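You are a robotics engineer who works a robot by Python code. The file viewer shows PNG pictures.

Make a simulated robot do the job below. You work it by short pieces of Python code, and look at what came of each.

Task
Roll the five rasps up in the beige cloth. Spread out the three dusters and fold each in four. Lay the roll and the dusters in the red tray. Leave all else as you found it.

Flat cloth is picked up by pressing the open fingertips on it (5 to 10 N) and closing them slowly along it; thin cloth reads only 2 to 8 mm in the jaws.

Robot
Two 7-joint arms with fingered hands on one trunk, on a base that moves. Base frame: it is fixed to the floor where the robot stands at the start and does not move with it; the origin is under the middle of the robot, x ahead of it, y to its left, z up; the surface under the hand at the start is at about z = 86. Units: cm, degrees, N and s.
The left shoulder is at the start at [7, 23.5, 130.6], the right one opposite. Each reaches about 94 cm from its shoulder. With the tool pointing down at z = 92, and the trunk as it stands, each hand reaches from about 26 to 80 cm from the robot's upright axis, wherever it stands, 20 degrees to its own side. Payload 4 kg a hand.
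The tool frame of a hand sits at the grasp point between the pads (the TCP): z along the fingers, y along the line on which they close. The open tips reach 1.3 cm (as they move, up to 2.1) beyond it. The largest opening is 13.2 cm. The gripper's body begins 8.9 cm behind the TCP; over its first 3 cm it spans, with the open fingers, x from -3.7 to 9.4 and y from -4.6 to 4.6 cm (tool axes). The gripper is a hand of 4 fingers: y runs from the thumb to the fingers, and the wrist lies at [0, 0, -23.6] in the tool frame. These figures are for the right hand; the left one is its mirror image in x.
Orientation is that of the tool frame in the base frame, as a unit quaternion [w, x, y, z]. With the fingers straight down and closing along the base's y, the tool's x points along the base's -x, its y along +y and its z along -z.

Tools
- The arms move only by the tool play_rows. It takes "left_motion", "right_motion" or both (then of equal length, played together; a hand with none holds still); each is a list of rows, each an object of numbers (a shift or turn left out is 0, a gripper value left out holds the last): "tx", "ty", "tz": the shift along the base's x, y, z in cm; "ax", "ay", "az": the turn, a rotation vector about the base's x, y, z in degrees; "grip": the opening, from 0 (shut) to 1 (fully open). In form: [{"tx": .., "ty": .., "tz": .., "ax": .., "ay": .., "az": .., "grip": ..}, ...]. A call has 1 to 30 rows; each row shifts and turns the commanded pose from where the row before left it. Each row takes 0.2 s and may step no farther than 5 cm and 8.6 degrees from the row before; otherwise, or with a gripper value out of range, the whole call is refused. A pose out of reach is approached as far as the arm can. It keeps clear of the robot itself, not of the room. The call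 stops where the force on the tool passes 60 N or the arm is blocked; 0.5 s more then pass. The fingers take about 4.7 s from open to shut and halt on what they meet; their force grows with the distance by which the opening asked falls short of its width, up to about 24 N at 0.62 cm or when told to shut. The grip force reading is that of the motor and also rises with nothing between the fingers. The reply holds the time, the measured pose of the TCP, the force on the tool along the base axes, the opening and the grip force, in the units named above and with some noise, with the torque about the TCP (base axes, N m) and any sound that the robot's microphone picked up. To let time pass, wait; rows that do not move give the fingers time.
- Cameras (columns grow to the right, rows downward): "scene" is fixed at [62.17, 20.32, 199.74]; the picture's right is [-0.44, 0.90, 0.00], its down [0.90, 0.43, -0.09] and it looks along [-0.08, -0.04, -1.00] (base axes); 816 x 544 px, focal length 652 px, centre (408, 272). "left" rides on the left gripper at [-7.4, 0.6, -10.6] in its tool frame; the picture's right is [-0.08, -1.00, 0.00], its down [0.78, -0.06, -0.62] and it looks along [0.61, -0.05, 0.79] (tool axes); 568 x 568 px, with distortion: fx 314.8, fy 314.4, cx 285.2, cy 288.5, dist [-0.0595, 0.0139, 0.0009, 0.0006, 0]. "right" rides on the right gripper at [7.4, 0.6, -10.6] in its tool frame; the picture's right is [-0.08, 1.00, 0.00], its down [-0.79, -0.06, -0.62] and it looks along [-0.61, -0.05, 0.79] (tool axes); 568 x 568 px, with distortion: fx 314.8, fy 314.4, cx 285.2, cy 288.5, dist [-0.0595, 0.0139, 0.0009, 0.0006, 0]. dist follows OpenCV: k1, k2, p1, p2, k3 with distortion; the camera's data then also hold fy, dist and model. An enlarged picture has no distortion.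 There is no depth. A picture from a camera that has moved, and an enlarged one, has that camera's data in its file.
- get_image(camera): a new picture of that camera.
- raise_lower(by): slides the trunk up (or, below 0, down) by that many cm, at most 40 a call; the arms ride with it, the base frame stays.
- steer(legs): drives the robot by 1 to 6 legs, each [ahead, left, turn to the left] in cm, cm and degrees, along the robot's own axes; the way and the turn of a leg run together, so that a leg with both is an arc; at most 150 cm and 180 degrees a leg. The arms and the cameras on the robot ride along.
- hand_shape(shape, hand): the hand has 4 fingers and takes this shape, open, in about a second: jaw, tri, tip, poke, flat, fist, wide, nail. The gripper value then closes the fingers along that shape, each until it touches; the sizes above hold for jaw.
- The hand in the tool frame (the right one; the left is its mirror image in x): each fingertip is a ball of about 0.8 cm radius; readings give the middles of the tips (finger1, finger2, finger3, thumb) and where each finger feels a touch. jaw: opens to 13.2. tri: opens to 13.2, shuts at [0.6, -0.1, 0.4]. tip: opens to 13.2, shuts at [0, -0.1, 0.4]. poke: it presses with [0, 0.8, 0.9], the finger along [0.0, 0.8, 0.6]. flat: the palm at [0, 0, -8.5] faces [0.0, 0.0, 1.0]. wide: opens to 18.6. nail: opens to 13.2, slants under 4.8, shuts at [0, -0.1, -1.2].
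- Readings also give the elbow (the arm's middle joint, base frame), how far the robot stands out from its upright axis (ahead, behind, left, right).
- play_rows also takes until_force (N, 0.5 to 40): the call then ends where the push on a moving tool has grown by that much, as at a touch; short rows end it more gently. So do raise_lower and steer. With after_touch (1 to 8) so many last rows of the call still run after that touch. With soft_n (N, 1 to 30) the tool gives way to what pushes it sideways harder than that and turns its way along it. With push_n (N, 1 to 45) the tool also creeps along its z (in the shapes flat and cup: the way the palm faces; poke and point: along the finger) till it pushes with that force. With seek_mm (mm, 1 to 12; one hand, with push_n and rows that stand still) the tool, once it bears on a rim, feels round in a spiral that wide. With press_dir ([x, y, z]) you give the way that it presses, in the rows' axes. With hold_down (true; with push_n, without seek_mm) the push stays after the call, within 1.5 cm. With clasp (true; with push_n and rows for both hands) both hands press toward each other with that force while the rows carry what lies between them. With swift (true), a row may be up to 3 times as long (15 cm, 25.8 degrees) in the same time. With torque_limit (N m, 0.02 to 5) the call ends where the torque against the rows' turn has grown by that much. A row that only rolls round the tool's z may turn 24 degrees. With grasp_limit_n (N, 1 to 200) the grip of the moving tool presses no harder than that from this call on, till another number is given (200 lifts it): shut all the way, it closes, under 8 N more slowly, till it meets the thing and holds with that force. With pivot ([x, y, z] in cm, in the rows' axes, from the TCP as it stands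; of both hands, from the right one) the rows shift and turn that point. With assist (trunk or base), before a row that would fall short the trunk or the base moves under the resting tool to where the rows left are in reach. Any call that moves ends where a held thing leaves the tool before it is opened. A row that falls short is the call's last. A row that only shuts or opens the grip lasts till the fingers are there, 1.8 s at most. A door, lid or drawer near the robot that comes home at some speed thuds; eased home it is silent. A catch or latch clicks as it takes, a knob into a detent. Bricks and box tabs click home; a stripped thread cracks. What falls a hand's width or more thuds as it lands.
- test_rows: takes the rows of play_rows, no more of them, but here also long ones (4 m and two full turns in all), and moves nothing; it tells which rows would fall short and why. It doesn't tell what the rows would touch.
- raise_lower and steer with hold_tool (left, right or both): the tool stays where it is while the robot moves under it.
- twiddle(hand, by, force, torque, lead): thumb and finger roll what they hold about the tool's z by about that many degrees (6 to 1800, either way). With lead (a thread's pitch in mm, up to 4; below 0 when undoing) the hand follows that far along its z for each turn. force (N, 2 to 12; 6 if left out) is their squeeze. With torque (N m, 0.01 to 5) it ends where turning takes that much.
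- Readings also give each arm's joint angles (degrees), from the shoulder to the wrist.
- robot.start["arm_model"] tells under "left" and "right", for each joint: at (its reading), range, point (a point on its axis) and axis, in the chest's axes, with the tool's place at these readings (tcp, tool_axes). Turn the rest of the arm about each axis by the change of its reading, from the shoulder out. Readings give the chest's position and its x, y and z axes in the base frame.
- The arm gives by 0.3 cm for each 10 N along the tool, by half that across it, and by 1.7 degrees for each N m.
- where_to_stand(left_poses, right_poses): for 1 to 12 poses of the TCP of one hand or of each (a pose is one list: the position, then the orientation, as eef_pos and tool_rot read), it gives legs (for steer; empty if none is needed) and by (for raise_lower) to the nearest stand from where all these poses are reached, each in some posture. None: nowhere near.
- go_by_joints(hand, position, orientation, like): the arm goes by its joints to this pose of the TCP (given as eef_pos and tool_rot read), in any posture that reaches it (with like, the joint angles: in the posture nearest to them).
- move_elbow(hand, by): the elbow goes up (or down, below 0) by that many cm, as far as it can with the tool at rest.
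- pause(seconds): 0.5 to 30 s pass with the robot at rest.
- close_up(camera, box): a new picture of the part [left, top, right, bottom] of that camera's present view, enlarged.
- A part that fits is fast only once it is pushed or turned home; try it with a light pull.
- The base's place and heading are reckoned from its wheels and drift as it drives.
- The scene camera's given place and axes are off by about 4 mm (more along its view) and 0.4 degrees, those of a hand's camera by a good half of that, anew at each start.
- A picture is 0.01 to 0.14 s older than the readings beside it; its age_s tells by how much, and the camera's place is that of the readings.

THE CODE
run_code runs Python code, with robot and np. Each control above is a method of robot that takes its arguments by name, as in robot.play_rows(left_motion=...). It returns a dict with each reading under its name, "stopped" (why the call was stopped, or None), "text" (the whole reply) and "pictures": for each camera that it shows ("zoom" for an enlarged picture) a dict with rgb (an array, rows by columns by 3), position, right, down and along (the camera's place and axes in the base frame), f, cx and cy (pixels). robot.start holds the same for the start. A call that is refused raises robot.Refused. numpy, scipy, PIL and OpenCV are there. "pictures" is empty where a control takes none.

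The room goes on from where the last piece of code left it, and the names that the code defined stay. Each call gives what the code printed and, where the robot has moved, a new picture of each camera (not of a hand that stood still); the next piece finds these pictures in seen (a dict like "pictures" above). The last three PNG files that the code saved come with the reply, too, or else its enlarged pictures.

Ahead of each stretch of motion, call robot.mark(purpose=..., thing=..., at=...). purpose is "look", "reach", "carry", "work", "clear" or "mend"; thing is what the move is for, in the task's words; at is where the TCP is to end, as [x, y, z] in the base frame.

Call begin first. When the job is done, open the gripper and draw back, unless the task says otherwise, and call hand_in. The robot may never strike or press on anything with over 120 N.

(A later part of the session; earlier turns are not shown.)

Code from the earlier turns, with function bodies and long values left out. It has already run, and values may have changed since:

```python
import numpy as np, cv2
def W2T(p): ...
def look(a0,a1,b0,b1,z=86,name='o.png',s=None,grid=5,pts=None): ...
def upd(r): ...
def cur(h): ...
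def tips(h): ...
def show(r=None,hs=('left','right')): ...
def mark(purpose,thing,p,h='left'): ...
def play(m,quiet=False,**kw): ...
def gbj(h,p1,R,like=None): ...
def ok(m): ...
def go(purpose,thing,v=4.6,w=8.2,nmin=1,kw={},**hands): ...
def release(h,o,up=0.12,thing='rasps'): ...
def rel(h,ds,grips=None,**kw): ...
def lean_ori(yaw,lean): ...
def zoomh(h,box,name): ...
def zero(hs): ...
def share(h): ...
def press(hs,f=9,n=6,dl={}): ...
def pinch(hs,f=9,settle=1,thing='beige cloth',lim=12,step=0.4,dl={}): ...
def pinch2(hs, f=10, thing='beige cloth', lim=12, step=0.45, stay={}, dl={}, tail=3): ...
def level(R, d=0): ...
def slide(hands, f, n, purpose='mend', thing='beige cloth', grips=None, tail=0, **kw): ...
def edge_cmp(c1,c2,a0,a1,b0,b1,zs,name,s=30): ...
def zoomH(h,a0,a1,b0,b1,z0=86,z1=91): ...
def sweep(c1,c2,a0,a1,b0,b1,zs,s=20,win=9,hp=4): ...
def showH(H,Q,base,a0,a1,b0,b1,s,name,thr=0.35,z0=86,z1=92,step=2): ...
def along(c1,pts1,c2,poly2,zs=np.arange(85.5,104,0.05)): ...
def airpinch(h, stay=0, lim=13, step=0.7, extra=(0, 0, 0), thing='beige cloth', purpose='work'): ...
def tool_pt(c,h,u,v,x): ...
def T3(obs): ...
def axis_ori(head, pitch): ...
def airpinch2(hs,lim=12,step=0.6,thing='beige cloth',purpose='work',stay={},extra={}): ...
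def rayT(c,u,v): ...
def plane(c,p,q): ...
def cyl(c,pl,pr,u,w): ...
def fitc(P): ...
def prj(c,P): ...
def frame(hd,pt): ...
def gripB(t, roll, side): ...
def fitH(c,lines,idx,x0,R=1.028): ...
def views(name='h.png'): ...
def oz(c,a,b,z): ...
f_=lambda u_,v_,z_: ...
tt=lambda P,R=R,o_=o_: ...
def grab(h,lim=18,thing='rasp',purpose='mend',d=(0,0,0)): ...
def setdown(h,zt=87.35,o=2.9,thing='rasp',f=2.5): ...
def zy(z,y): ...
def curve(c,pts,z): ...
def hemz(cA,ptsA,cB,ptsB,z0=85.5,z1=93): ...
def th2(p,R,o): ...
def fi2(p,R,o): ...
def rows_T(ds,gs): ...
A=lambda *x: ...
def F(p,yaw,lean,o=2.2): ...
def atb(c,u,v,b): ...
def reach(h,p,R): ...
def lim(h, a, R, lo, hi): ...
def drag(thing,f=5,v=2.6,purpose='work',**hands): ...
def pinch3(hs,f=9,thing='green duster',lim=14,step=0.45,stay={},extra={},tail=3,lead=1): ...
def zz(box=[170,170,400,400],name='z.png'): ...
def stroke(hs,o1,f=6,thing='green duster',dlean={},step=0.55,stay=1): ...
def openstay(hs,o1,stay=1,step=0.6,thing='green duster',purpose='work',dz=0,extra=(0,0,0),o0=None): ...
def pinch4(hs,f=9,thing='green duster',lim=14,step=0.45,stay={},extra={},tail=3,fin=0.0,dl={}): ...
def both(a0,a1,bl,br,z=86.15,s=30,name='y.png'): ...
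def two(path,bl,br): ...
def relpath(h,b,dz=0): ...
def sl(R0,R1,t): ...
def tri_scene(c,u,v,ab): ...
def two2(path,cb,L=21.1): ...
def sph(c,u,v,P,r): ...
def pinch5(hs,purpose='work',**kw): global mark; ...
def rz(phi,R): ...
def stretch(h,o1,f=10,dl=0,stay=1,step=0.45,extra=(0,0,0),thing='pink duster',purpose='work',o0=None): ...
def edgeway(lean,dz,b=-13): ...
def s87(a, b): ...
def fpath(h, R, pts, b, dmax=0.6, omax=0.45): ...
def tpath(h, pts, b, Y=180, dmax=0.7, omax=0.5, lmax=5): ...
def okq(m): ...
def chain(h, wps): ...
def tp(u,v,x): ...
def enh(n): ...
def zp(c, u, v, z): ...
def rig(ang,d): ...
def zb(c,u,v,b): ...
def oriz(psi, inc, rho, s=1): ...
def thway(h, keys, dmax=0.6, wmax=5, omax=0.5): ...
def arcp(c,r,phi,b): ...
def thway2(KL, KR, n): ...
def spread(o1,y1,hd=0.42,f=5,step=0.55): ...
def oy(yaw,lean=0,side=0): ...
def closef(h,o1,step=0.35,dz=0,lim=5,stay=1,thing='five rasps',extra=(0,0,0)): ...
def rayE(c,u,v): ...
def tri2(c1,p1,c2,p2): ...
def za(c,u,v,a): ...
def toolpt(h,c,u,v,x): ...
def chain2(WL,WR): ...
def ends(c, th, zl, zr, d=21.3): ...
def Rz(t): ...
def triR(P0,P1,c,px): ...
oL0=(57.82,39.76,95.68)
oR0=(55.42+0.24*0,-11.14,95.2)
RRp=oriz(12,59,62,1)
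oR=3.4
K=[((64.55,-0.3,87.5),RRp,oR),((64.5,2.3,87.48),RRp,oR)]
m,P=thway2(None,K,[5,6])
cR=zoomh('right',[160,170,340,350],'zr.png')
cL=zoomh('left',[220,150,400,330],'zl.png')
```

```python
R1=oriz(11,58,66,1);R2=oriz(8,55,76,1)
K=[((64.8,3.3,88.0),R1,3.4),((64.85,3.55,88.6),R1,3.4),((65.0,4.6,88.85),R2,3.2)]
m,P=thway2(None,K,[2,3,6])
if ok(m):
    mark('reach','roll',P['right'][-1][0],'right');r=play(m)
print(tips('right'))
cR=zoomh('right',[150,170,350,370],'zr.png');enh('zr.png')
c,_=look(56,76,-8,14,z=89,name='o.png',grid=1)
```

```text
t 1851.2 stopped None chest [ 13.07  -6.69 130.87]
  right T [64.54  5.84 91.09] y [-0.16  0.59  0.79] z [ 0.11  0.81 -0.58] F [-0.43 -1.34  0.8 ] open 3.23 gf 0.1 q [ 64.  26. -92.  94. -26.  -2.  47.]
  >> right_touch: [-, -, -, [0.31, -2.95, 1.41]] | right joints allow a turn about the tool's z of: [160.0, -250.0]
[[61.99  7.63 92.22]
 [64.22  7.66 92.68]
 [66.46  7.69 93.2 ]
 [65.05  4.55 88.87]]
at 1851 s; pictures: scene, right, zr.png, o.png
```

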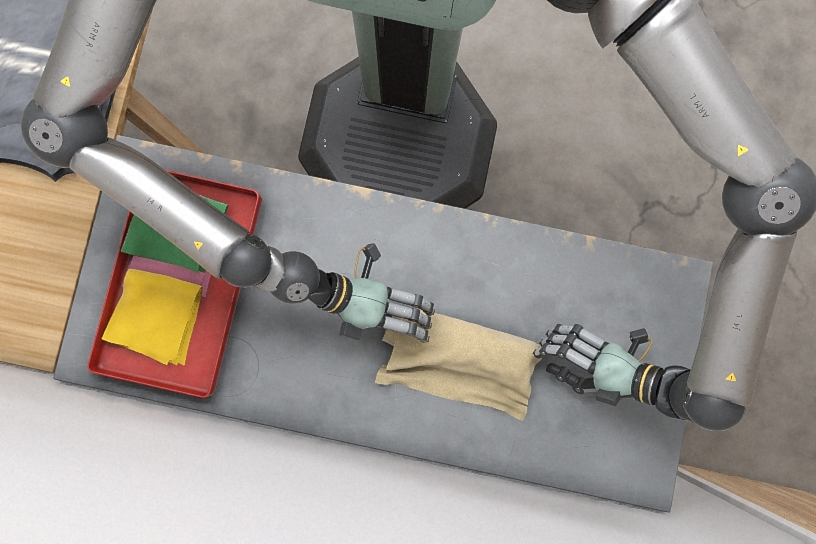

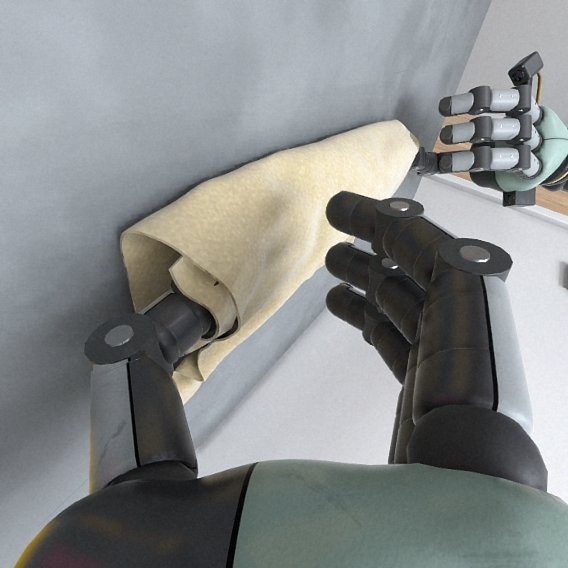

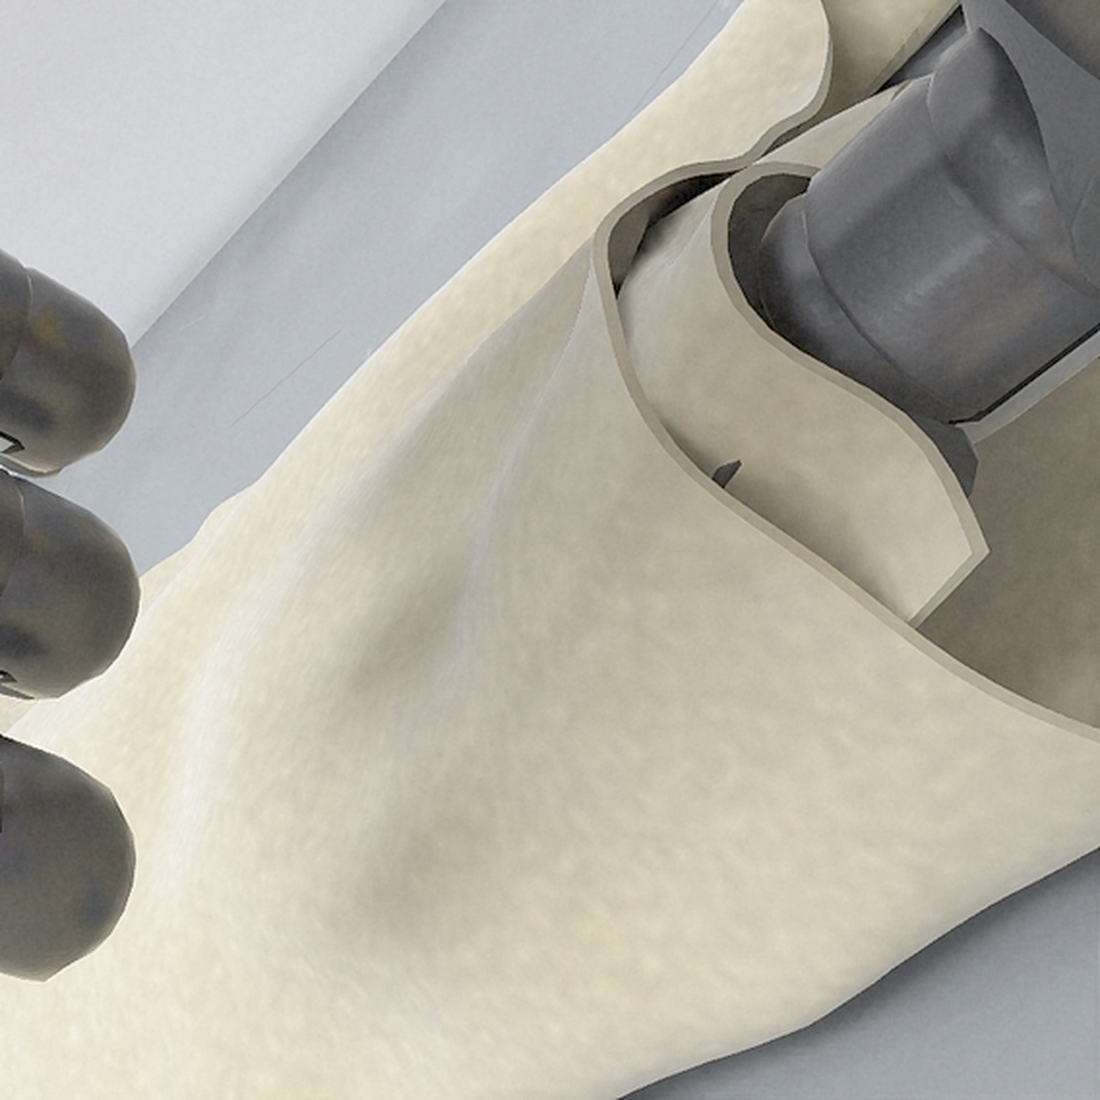

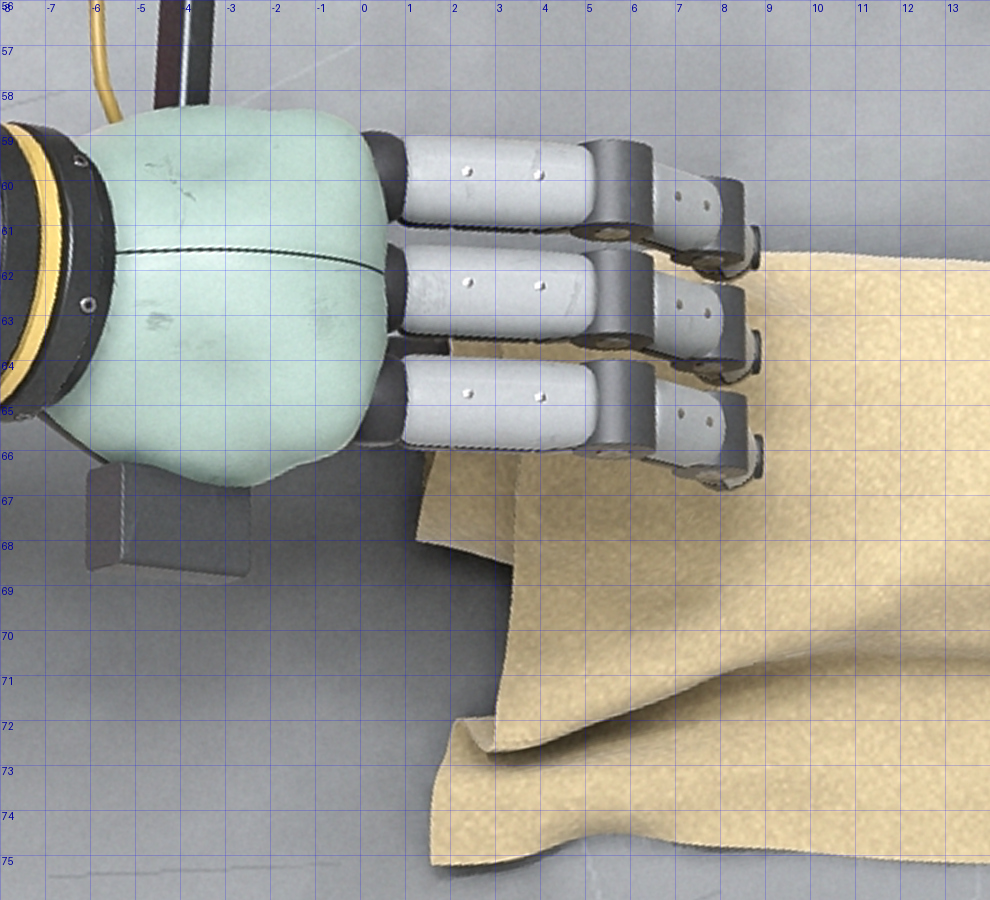

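```python
cL=zoomh('left',[220,150,400,330],'zl.png');enh('zl.png')
cR2=zoomh('right',[360,100,460,200],'zr.png');enh('zr.png')
c,_=look(58,78,18,34,z=89,name='o.png',grid=1)
```

```text
at 1851 s; pictures: zl.png, zr.png, o.png
```

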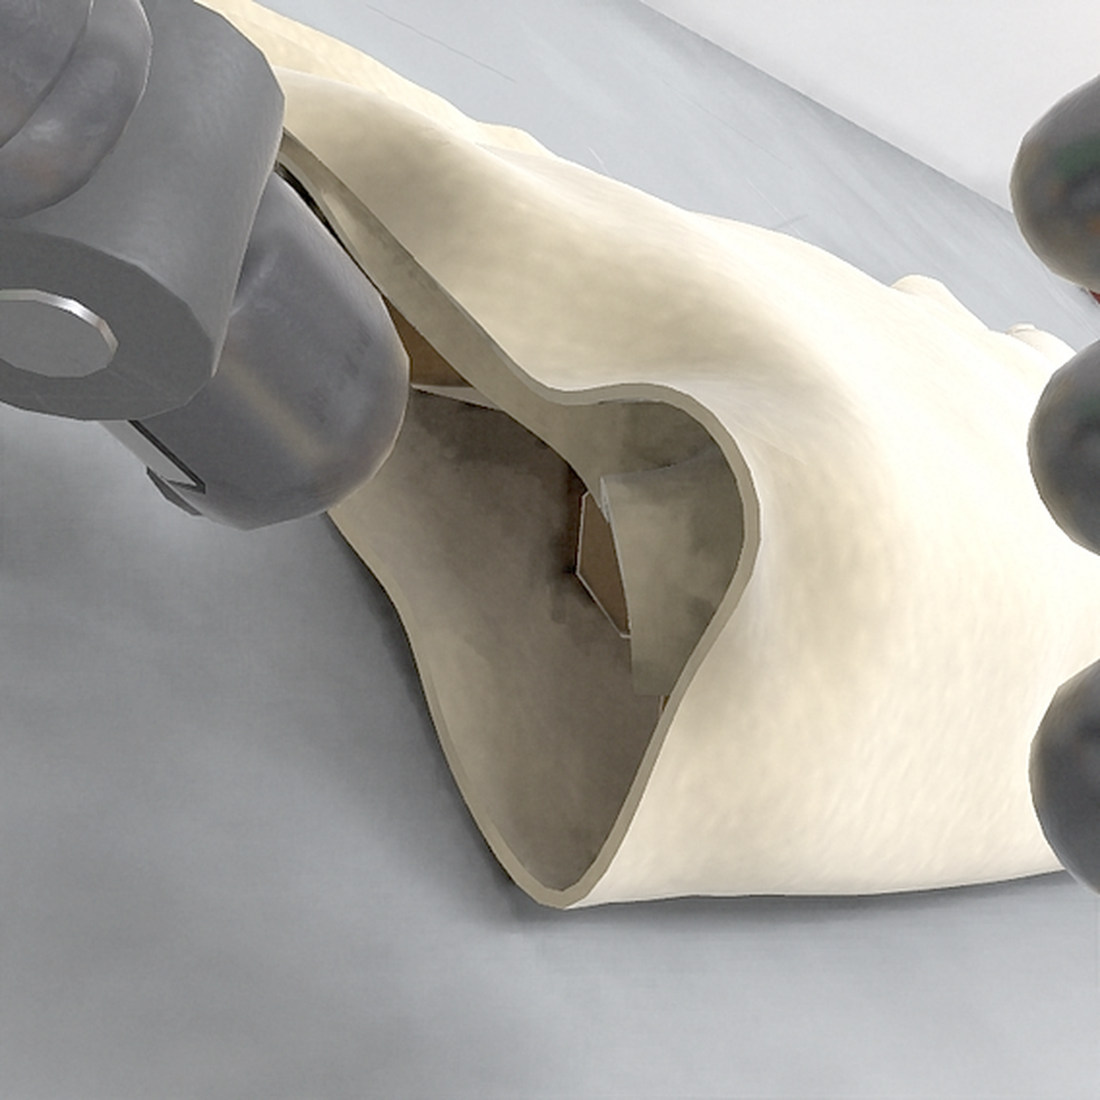

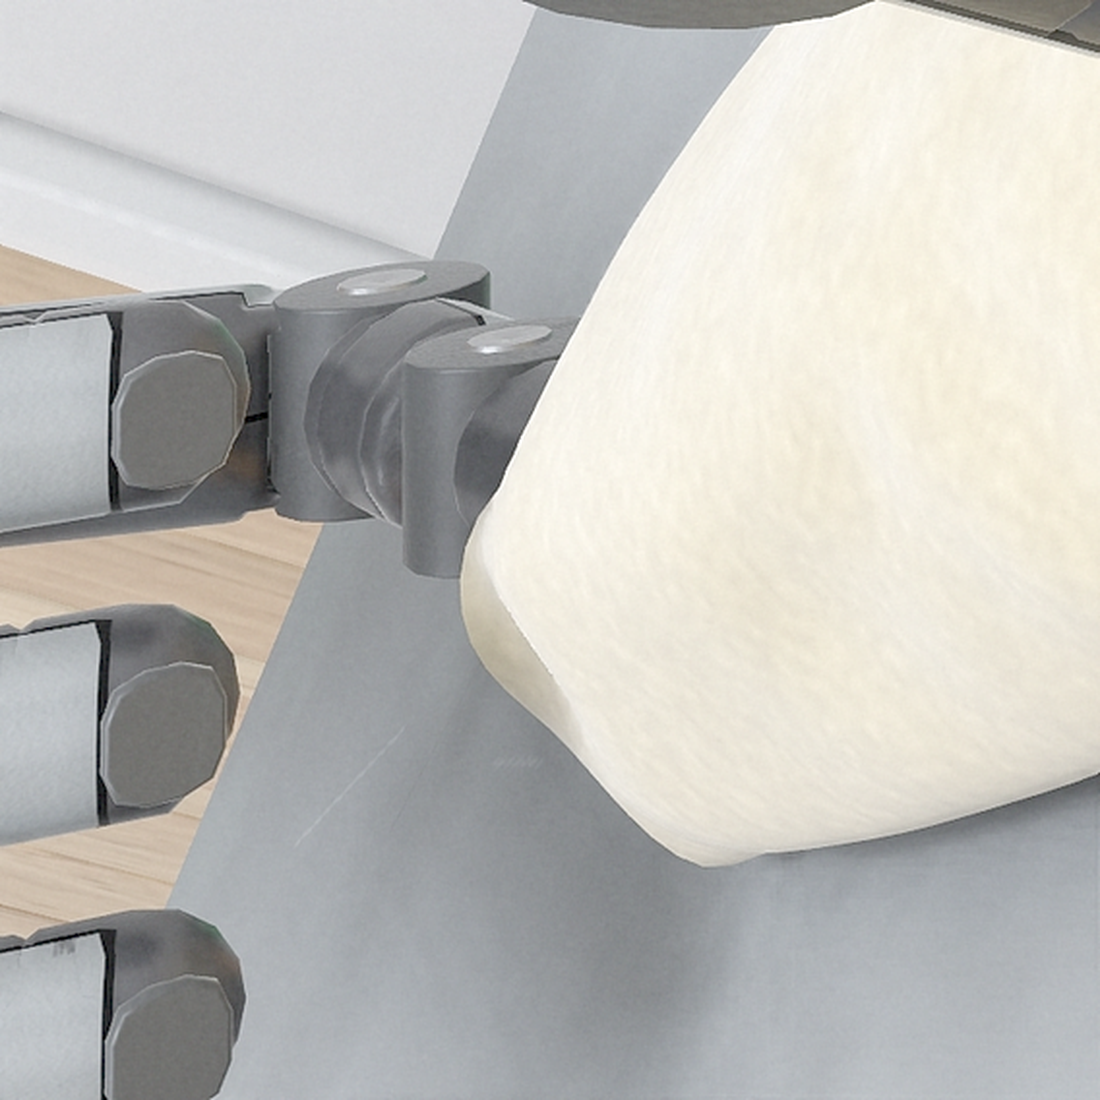

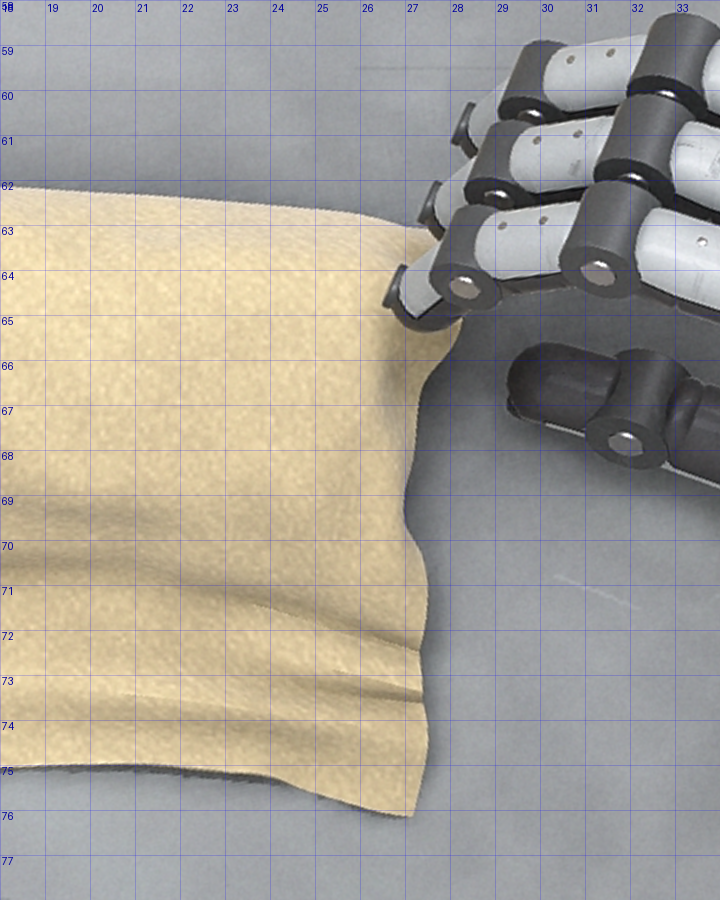

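```python
R2=oriz(6,52,82,1)
K=[((65.05,4.6,89.55),R2,2.6)]
m,P=thway2(None,K,[4])
if ok(m):
    mark('work','roll',P['right'][-1][0],'right');r=play(m)
r=airpinch2(['right'],lim=22,step=0.5,thing='roll',stay={'right':1})
r=upd(robot.play_rows(right_motion=[{'grip':0},{'grip':0}]));show(r,['right']);print(tips('right'))
cR=zoomh('right',[190,150,390,350],'zr.png');enh('zr.png')
c,_=look(56,78,-8,32,z=89,name='o.png',grid=2)
```

```text
t 1852.4 stopped None chest [ 13.08  -6.68 130.86]
  right T [64.85  5.65 91.54] y [-0.07  0.62  0.78] z [ 0.08  0.78 -0.61] F [-0.33 -1.36  0.7 ] open 2.48 gf 0.1 q [ 66.  25. -91.  93. -31.  -1.  54.]
  >> right joints allow a turn about the tool's z of: [150.0, -260.0]
t 1854.2 stopped None chest [ 13.07  -6.7  130.87]
  right T [64.91  4.97 90.71] y [-0.07  0.62  0.78] z [ 0.08  0.78 -0.61] F [-0.14 -1.    0.7 ] open 0.0 gf 0.1 q [ 65.  26. -91.  93. -30.  -0.  52.]
  >> left_mean force: [-0.41, -0.15, 0.12] | right_mean force: [-0.02, -1.12, 0.87] | right joints allow a turn about the tool's z of: [160.0, -250.0]
right [[2.31, 0.44, 0.51], [-0.04, 0.74, 0.67], [-2.3, 0.51, 0.52], [0.05, -1.12, 0.47]]
t 1855.0 stopped None chest [ 13.07  -6.7  130.87]
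  right T [64.92  4.98 90.72] y [-0.07  0.62  0.78] z [ 0.09  0.78 -0.61] F [-0.09 -0.8   0.7 ] open 0.0 gf 21.3 q [ 65.  26. -91.  93. -30.  -0.  52.]
  >> left_mean force: [-0.4, -0.18, 0.12] | right_mean force: [-0.02, -1.03, 0.91] | right joints allow a turn about the tool's z of: [160.0, -250.0]
[[62.65  4.49 89.72]
 [64.93  6.39 91.06]
 [67.25  4.39 90.35]
 [64.94  4.9  90.35]]
at 1855 s; pictures: scene, right, zr.png, o.png
```

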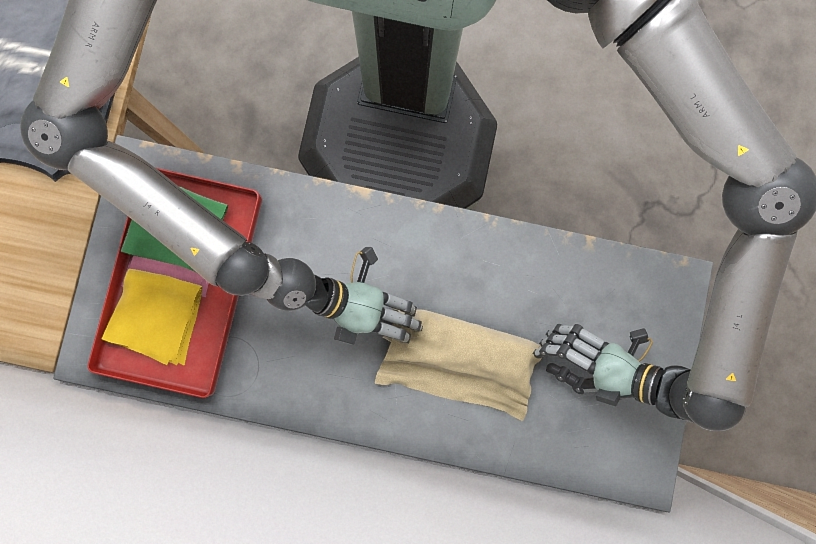

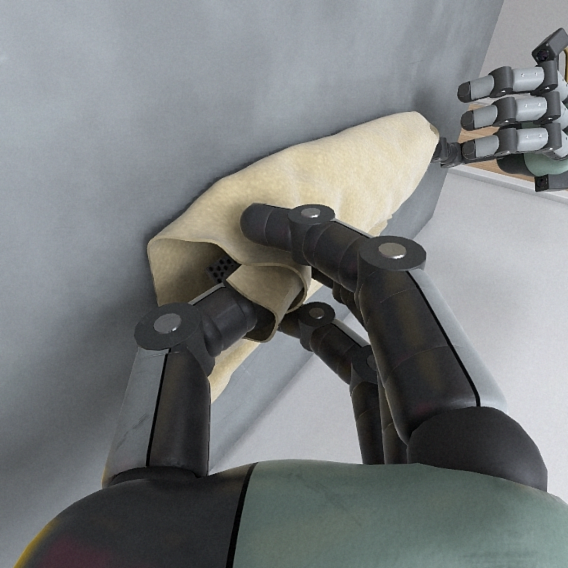

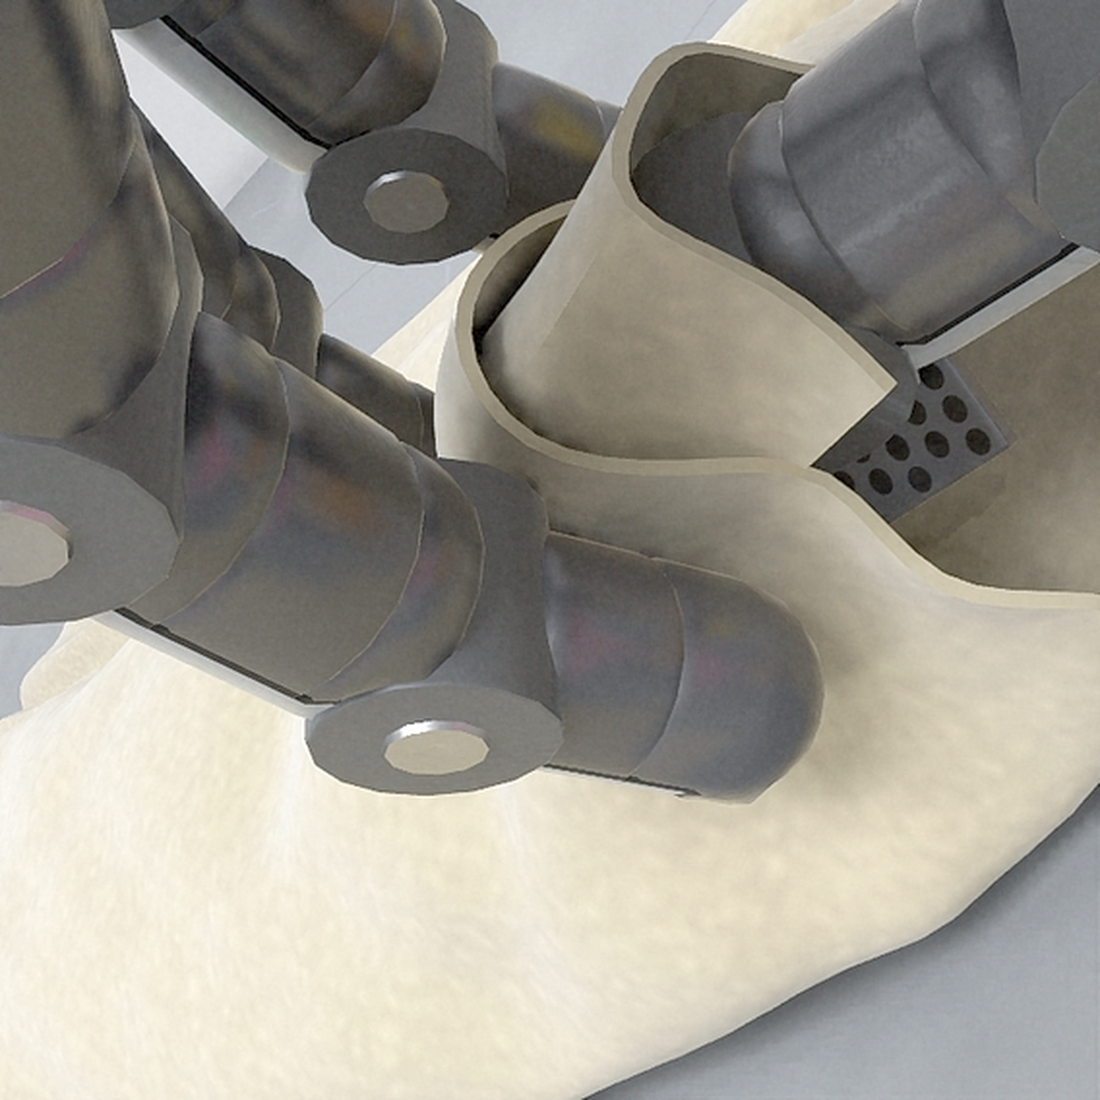

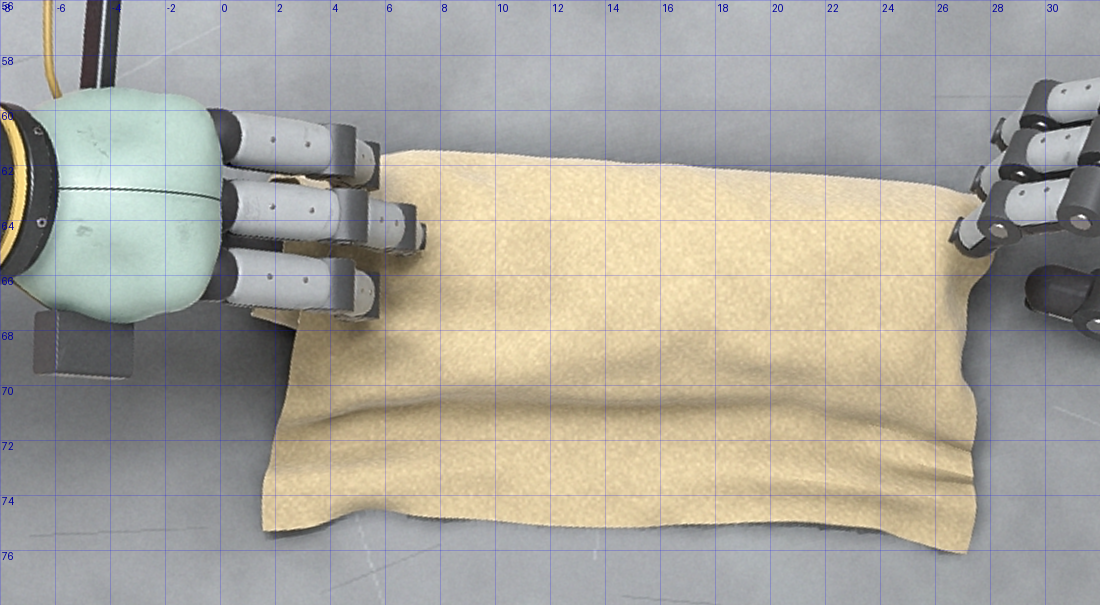

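```python
RLc=oy(175.5,0,0)
WL=[((65.3,29.0,94.0),oriz(-3,38,38,-1),7.0),((65.9,23.5,95.0),oriz(-2,15,14,-1),10.0),((66.0,19.6,91.5),RLc,10.0)]
WR=[((65.1,4.6,92.2),oriz(5,48,85,1),None),((65.3,4.3,93.6),oriz(4,43,88,1),None)]
r=go('reach','roll',v=2.2,w=7,left=WL,right=WR)
print(tips('left'));print(tips('right'))
c,_=look(54,80,-8,34,z=88,name='o.png',grid=2);l_,r_=views()
```

```text
t 1858.1 stopped None chest [ 13.09  -6.77 130.91]
  left T [65.91 19.41 91.53] y [-1.    0.08 -0.  ] z [ 0. -0. -1.] F [-0.1   0.44  0.5 ] open 9.72 gf 0.0 q [  95.   46. -112.   99.  -71.    1.  -43.]
  right T [65.31  4.27 93.56] y [0.02 0.73 0.68] z [ 0.05  0.68 -0.73] F [ 0.08 -0.95 -0.3 ] open 0.0 gf 21.9 q [ 73.  23. -90.  93. -42.  -1.  65.]
  >> left joints allow a turn about the tool's z of: [140.0, -220.0] | right joints allow a turn about the tool's z of: [120.0, -270.0]
[[60.41 22.11 91.12]
 [60.17 19.89 91.  ]
 [60.1  17.53 90.97]
 [71.77 18.96 91.16]]
[[62.97  3.7  92.81]
 [65.39  5.71 93.68]
 [67.58  3.53 93.07]
 [65.26  4.17 93.31]]
at 1858 s; pictures: scene, right, left, o.png, h.png
```

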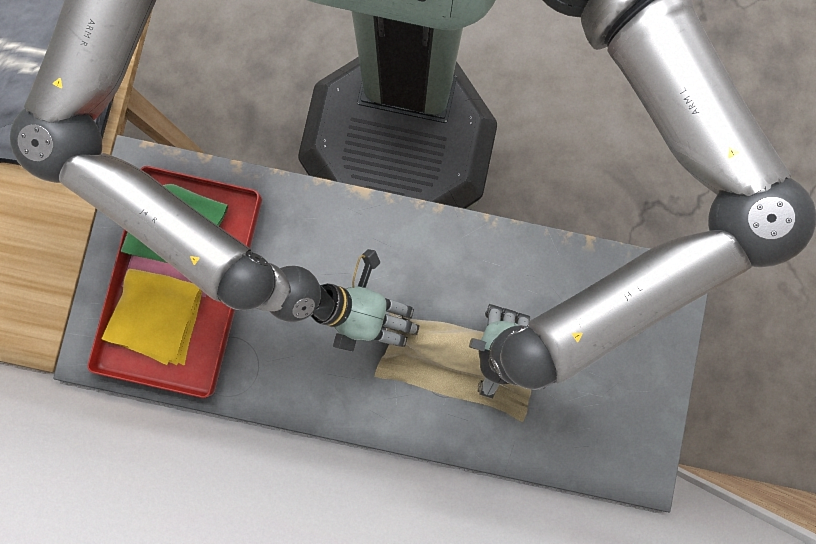

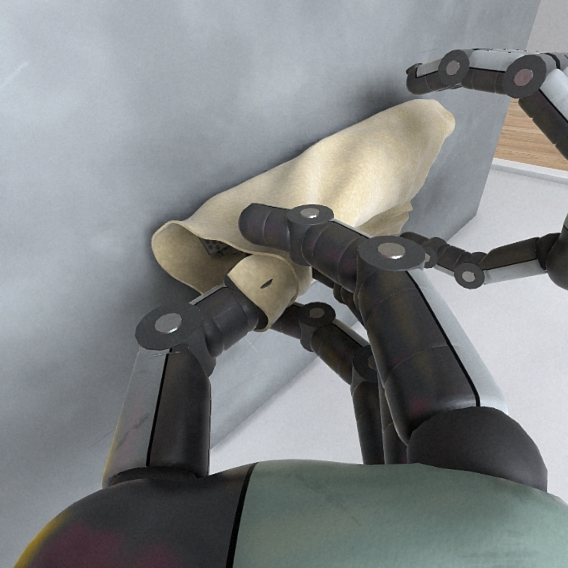

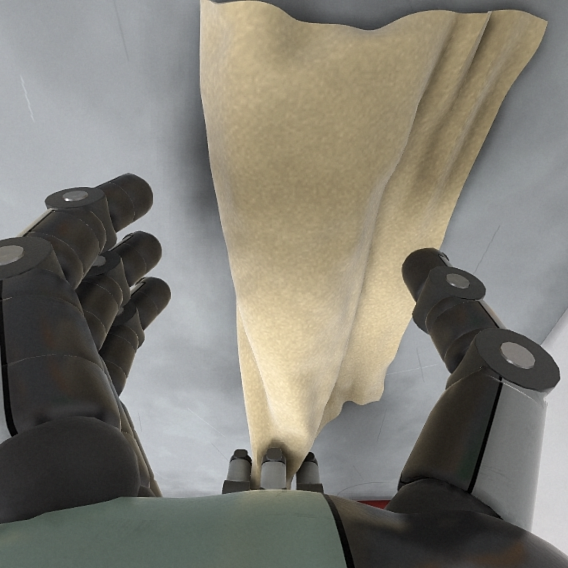

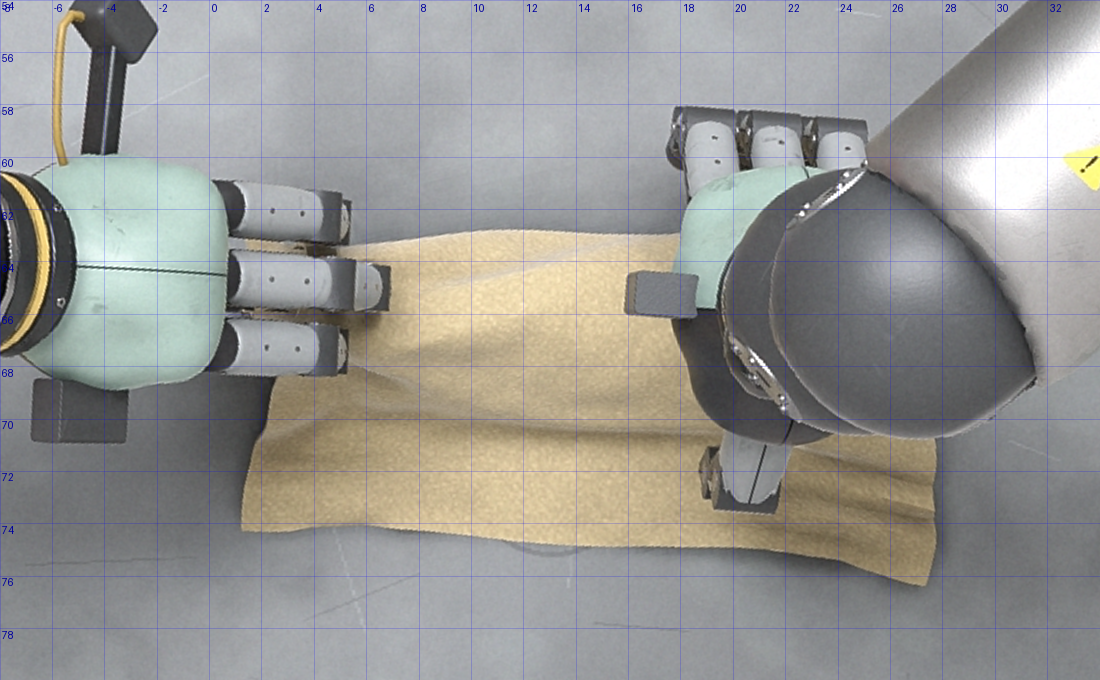

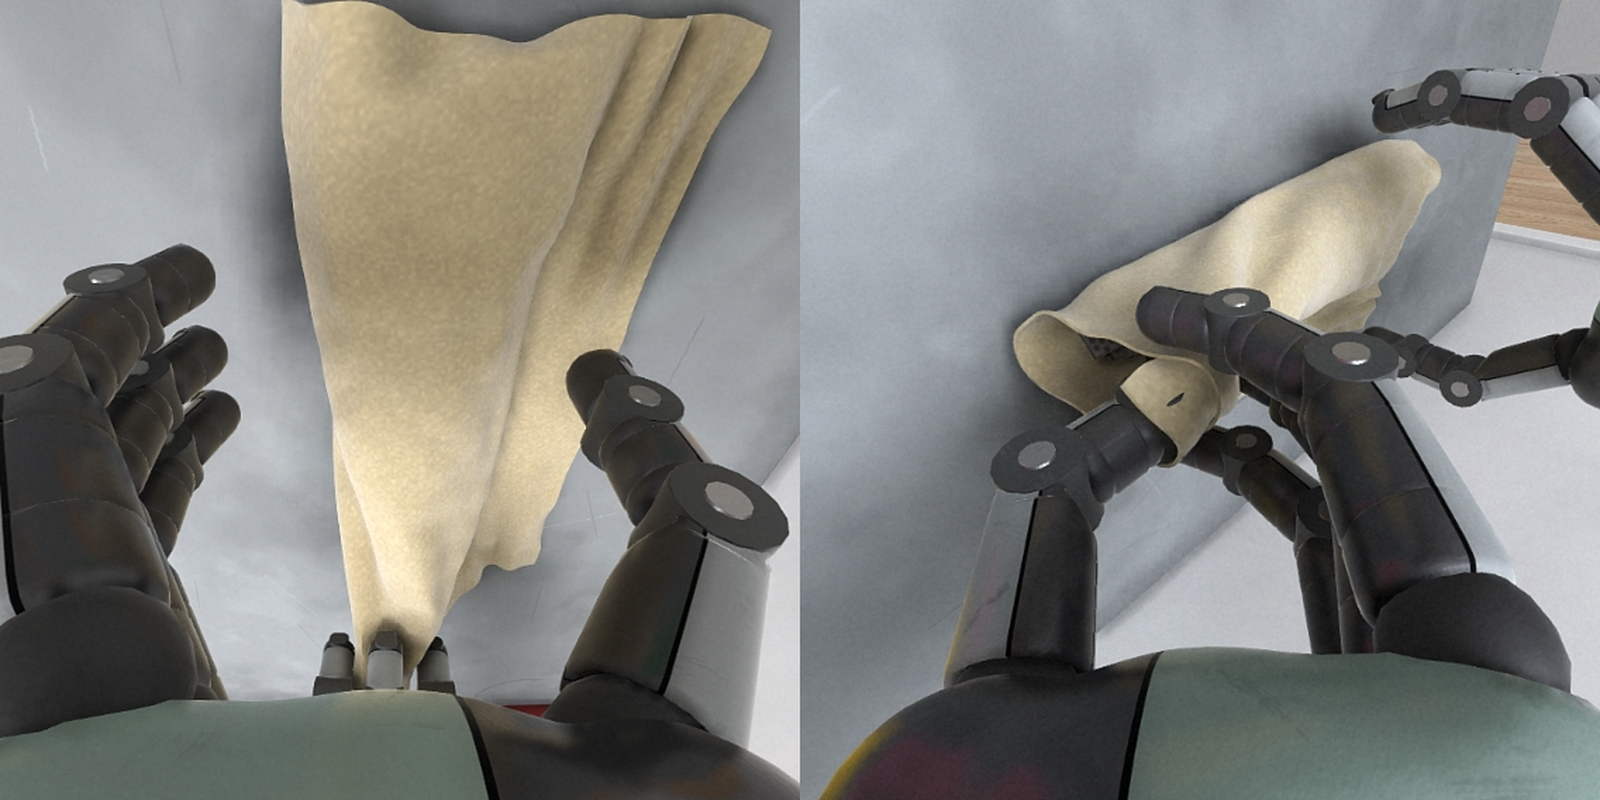

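```python
RLc=oy(178,0,0)
r=go('work','roll',v=0.7,w=3,right=[((65.6,4.2,97.2),oriz(2,36,90,1),None)],left=[((66.3,19.6,88.2),RLc,10.0)])
print(tips('left'));print(tips('right'))
c,_=look(54,80,-8,34,z=88,name='o.png',grid=2);l_,r_=views()
cR=zoomh('right',[130,60,480,410],'zr.png');enh('zr.png')
```

```text
t 1860.3 stopped None chest [ 13.11  -6.76 130.91]
  right T [65.64  4.22 97.26] y [0.02 0.81 0.59] z [ 0.02  0.59 -0.81] F [ 0.4  -0.92 -0.5 ] open 0.0 gf 22.0 q [ 80.  19. -89.  92. -53.   0.  72.]
  left T [66.32 19.63 88.14] y [-1.    0.04 -0.  ] z [ 0.  0. -1.] F [-0.02 -0.51  0.3 ] open 9.72 gf 0.1 q [  91.   44. -113.   95.  -68.   -1.  -42.]
  >> left joints allow a turn about the tool's z of: [140.0, -220.0] | right joints allow a turn about the tool's z of: [110.0, -280.0]
[[60.72 22.12 87.75]
 [60.55 19.9  87.63]
 [60.57 17.53 87.58]
 [72.18 19.41 87.75]]
[[63.29  3.54 96.64]
 [65.7   5.67 97.2 ]
 [67.91  3.45 96.81]
 [65.58  4.09 97.03]]
at 1860 s; pictures: scene, right, left, o.png, h.png, zr.png
```

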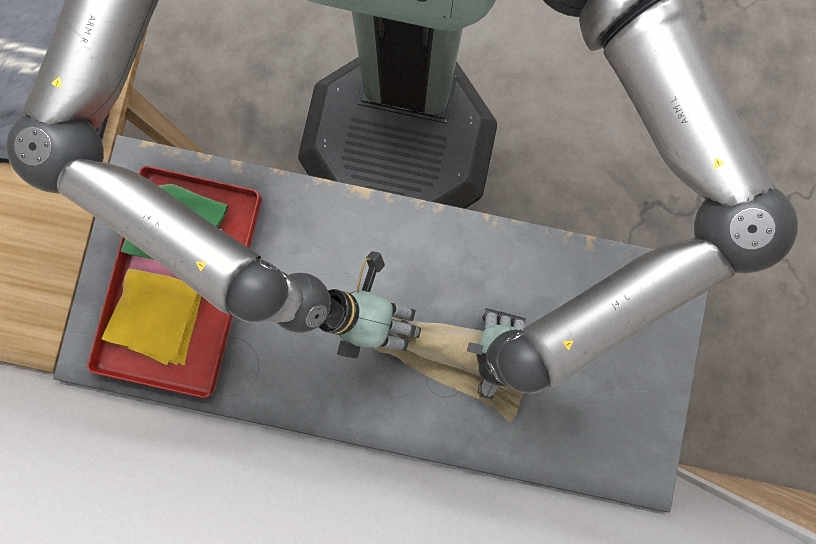

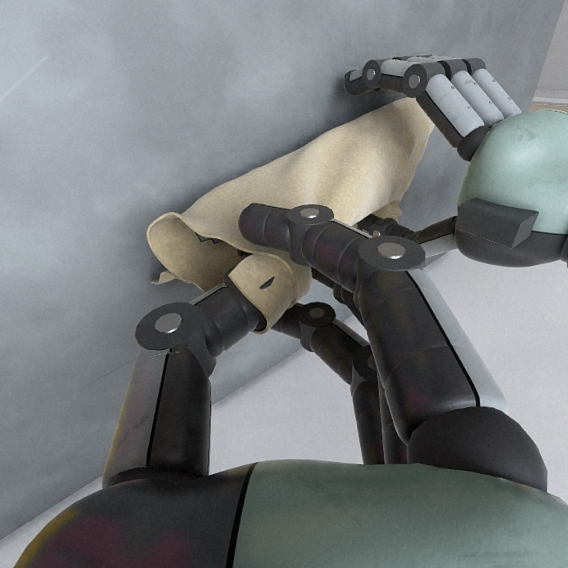

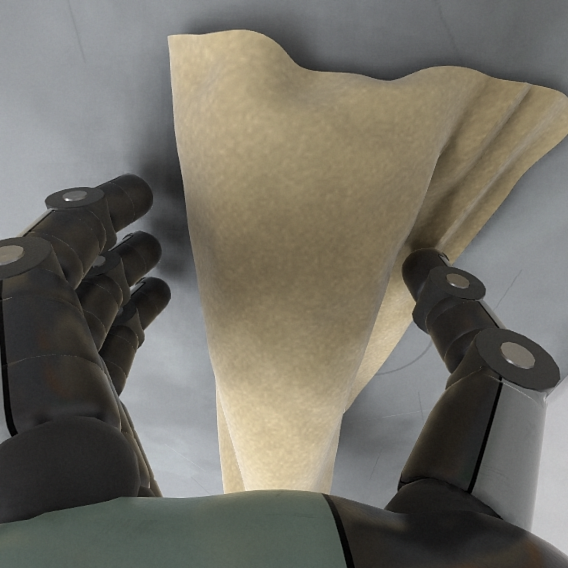

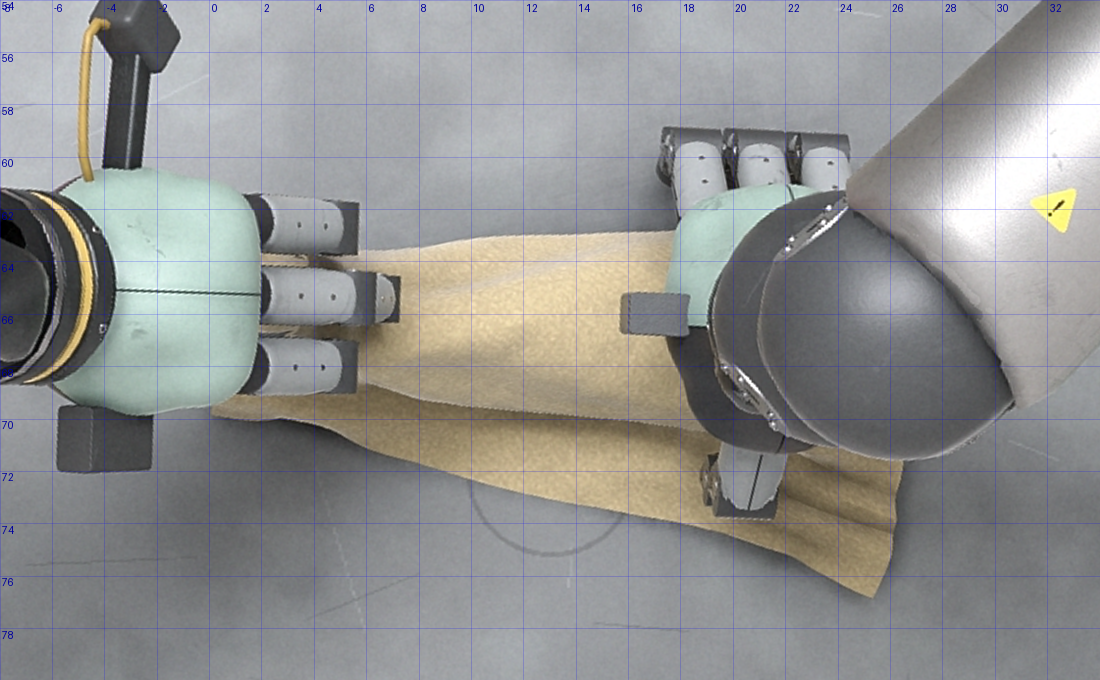

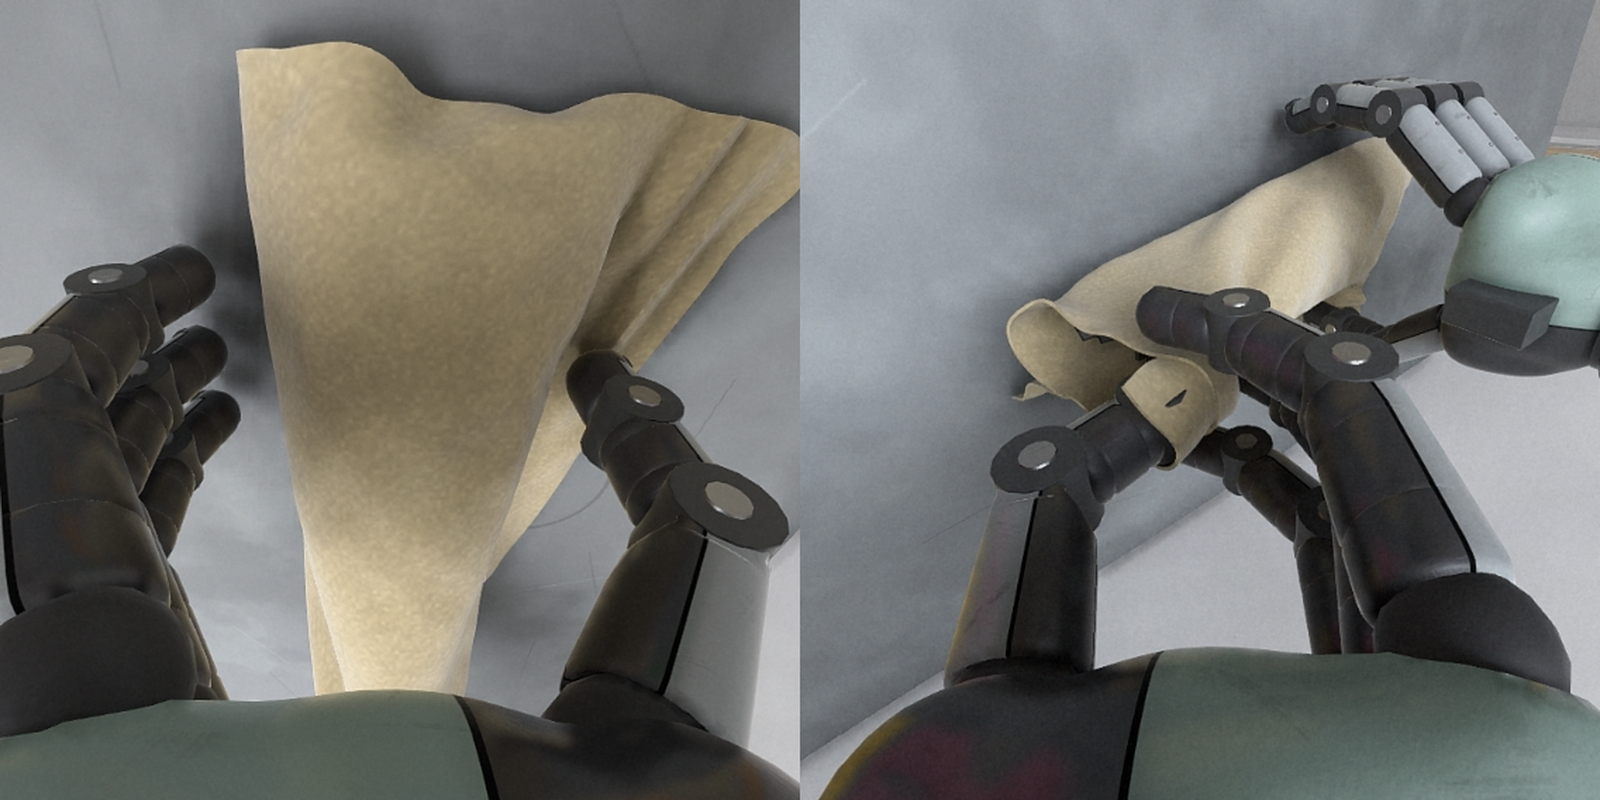

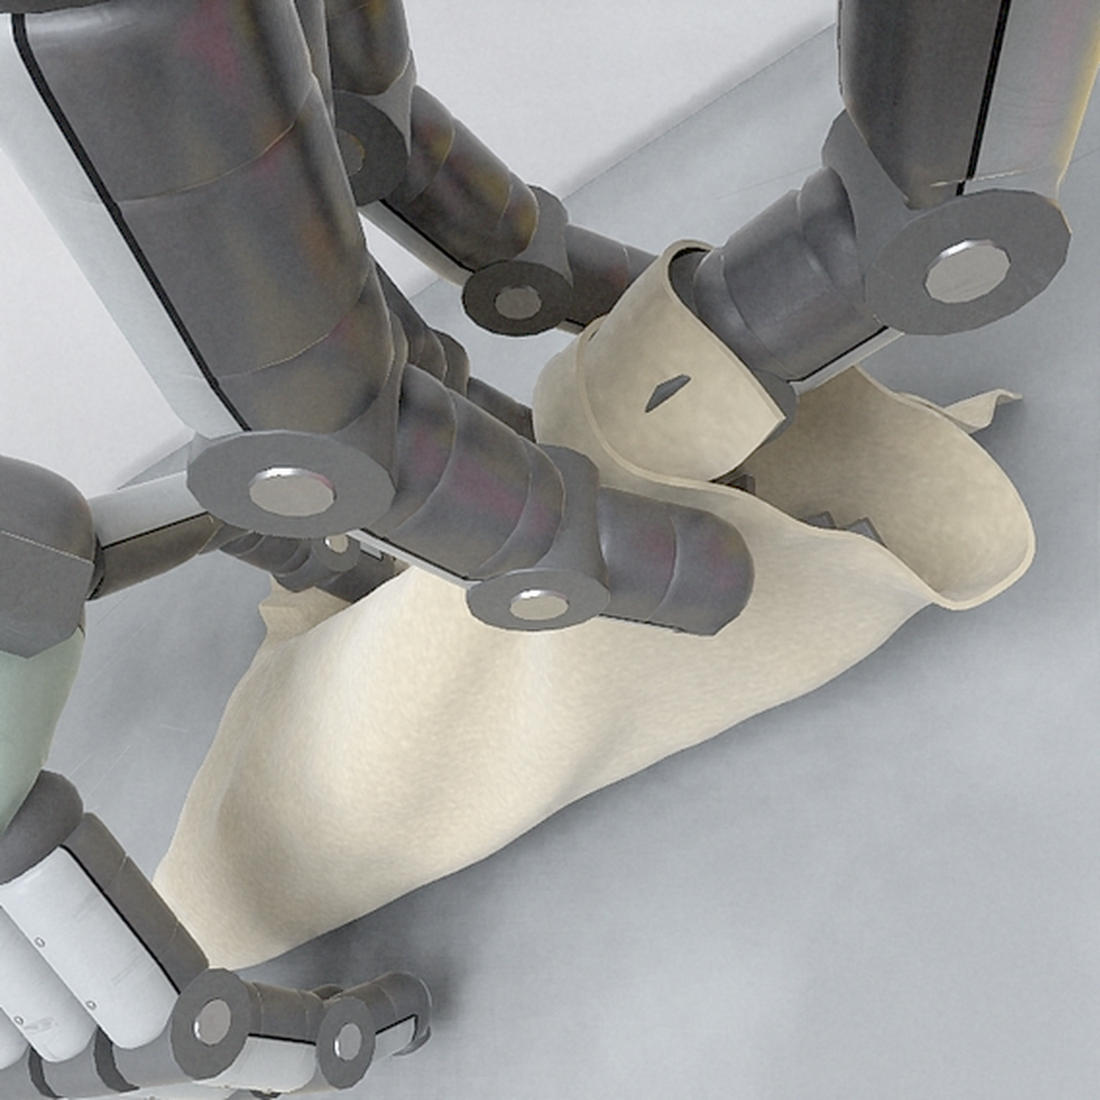

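```python
for u,v in [(878,533),(828,517),(752,480)]: print([za(cR,u,v,a) for a in (64.5,65.5,66.5)])
print('near outline')
for u,v in [(960,608),(880,645),(700,742),(560,810),(420,890),(240,965)]: print([za(cR,u,v,a) for a in (63.2,63.8,64.5)])
cL=zoomh('left',[100,0,540,440],'zl.png');enh('zl.png')
```

```text
[array([64.5 ,  1.99, 93.89]), array([65.5 ,  2.52, 91.98]), array([66.5 ,  3.05, 90.08])]
[array([64.5 ,  2.32, 94.85]), array([65.5,  2.9, 93.1]), array([66.5 ,  3.48, 91.34])]
[array([64.5 ,  2.62, 96.45]), array([65.5 ,  3.25, 94.95]), array([66.5 ,  3.88, 93.44])]
near outline
[array([63.2 ,  1.32, 93.57]), array([63.8 ,  1.65, 92.1 ]), array([64.5 ,  2.02, 90.38])]
[array([63.2 ,  2.62, 93.28]), array([63.8 ,  3.09, 91.78]), array([64.5 ,  3.64, 90.02])]
[array([63.2 ,  6.5 , 91.92]), array([63.8 ,  7.43, 90.25]), array([64.5 ,  8.51, 88.31])]
[array([63.2 , 10.36, 90.85]), array([63.8 , 11.74, 89.06]), array([64.5 , 13.35, 86.98])]
[array([63.2 , 16.35, 88.6 ]), array([63.8 , 18.43, 86.55]), array([64.5 , 20.86, 84.15])]
[array([63.2 , 25.31, 86.76]), array([63.8 , 28.44, 84.49]), array([64.5 , 32.09, 81.84])]
at 1860 s; pictures: zl.png
```

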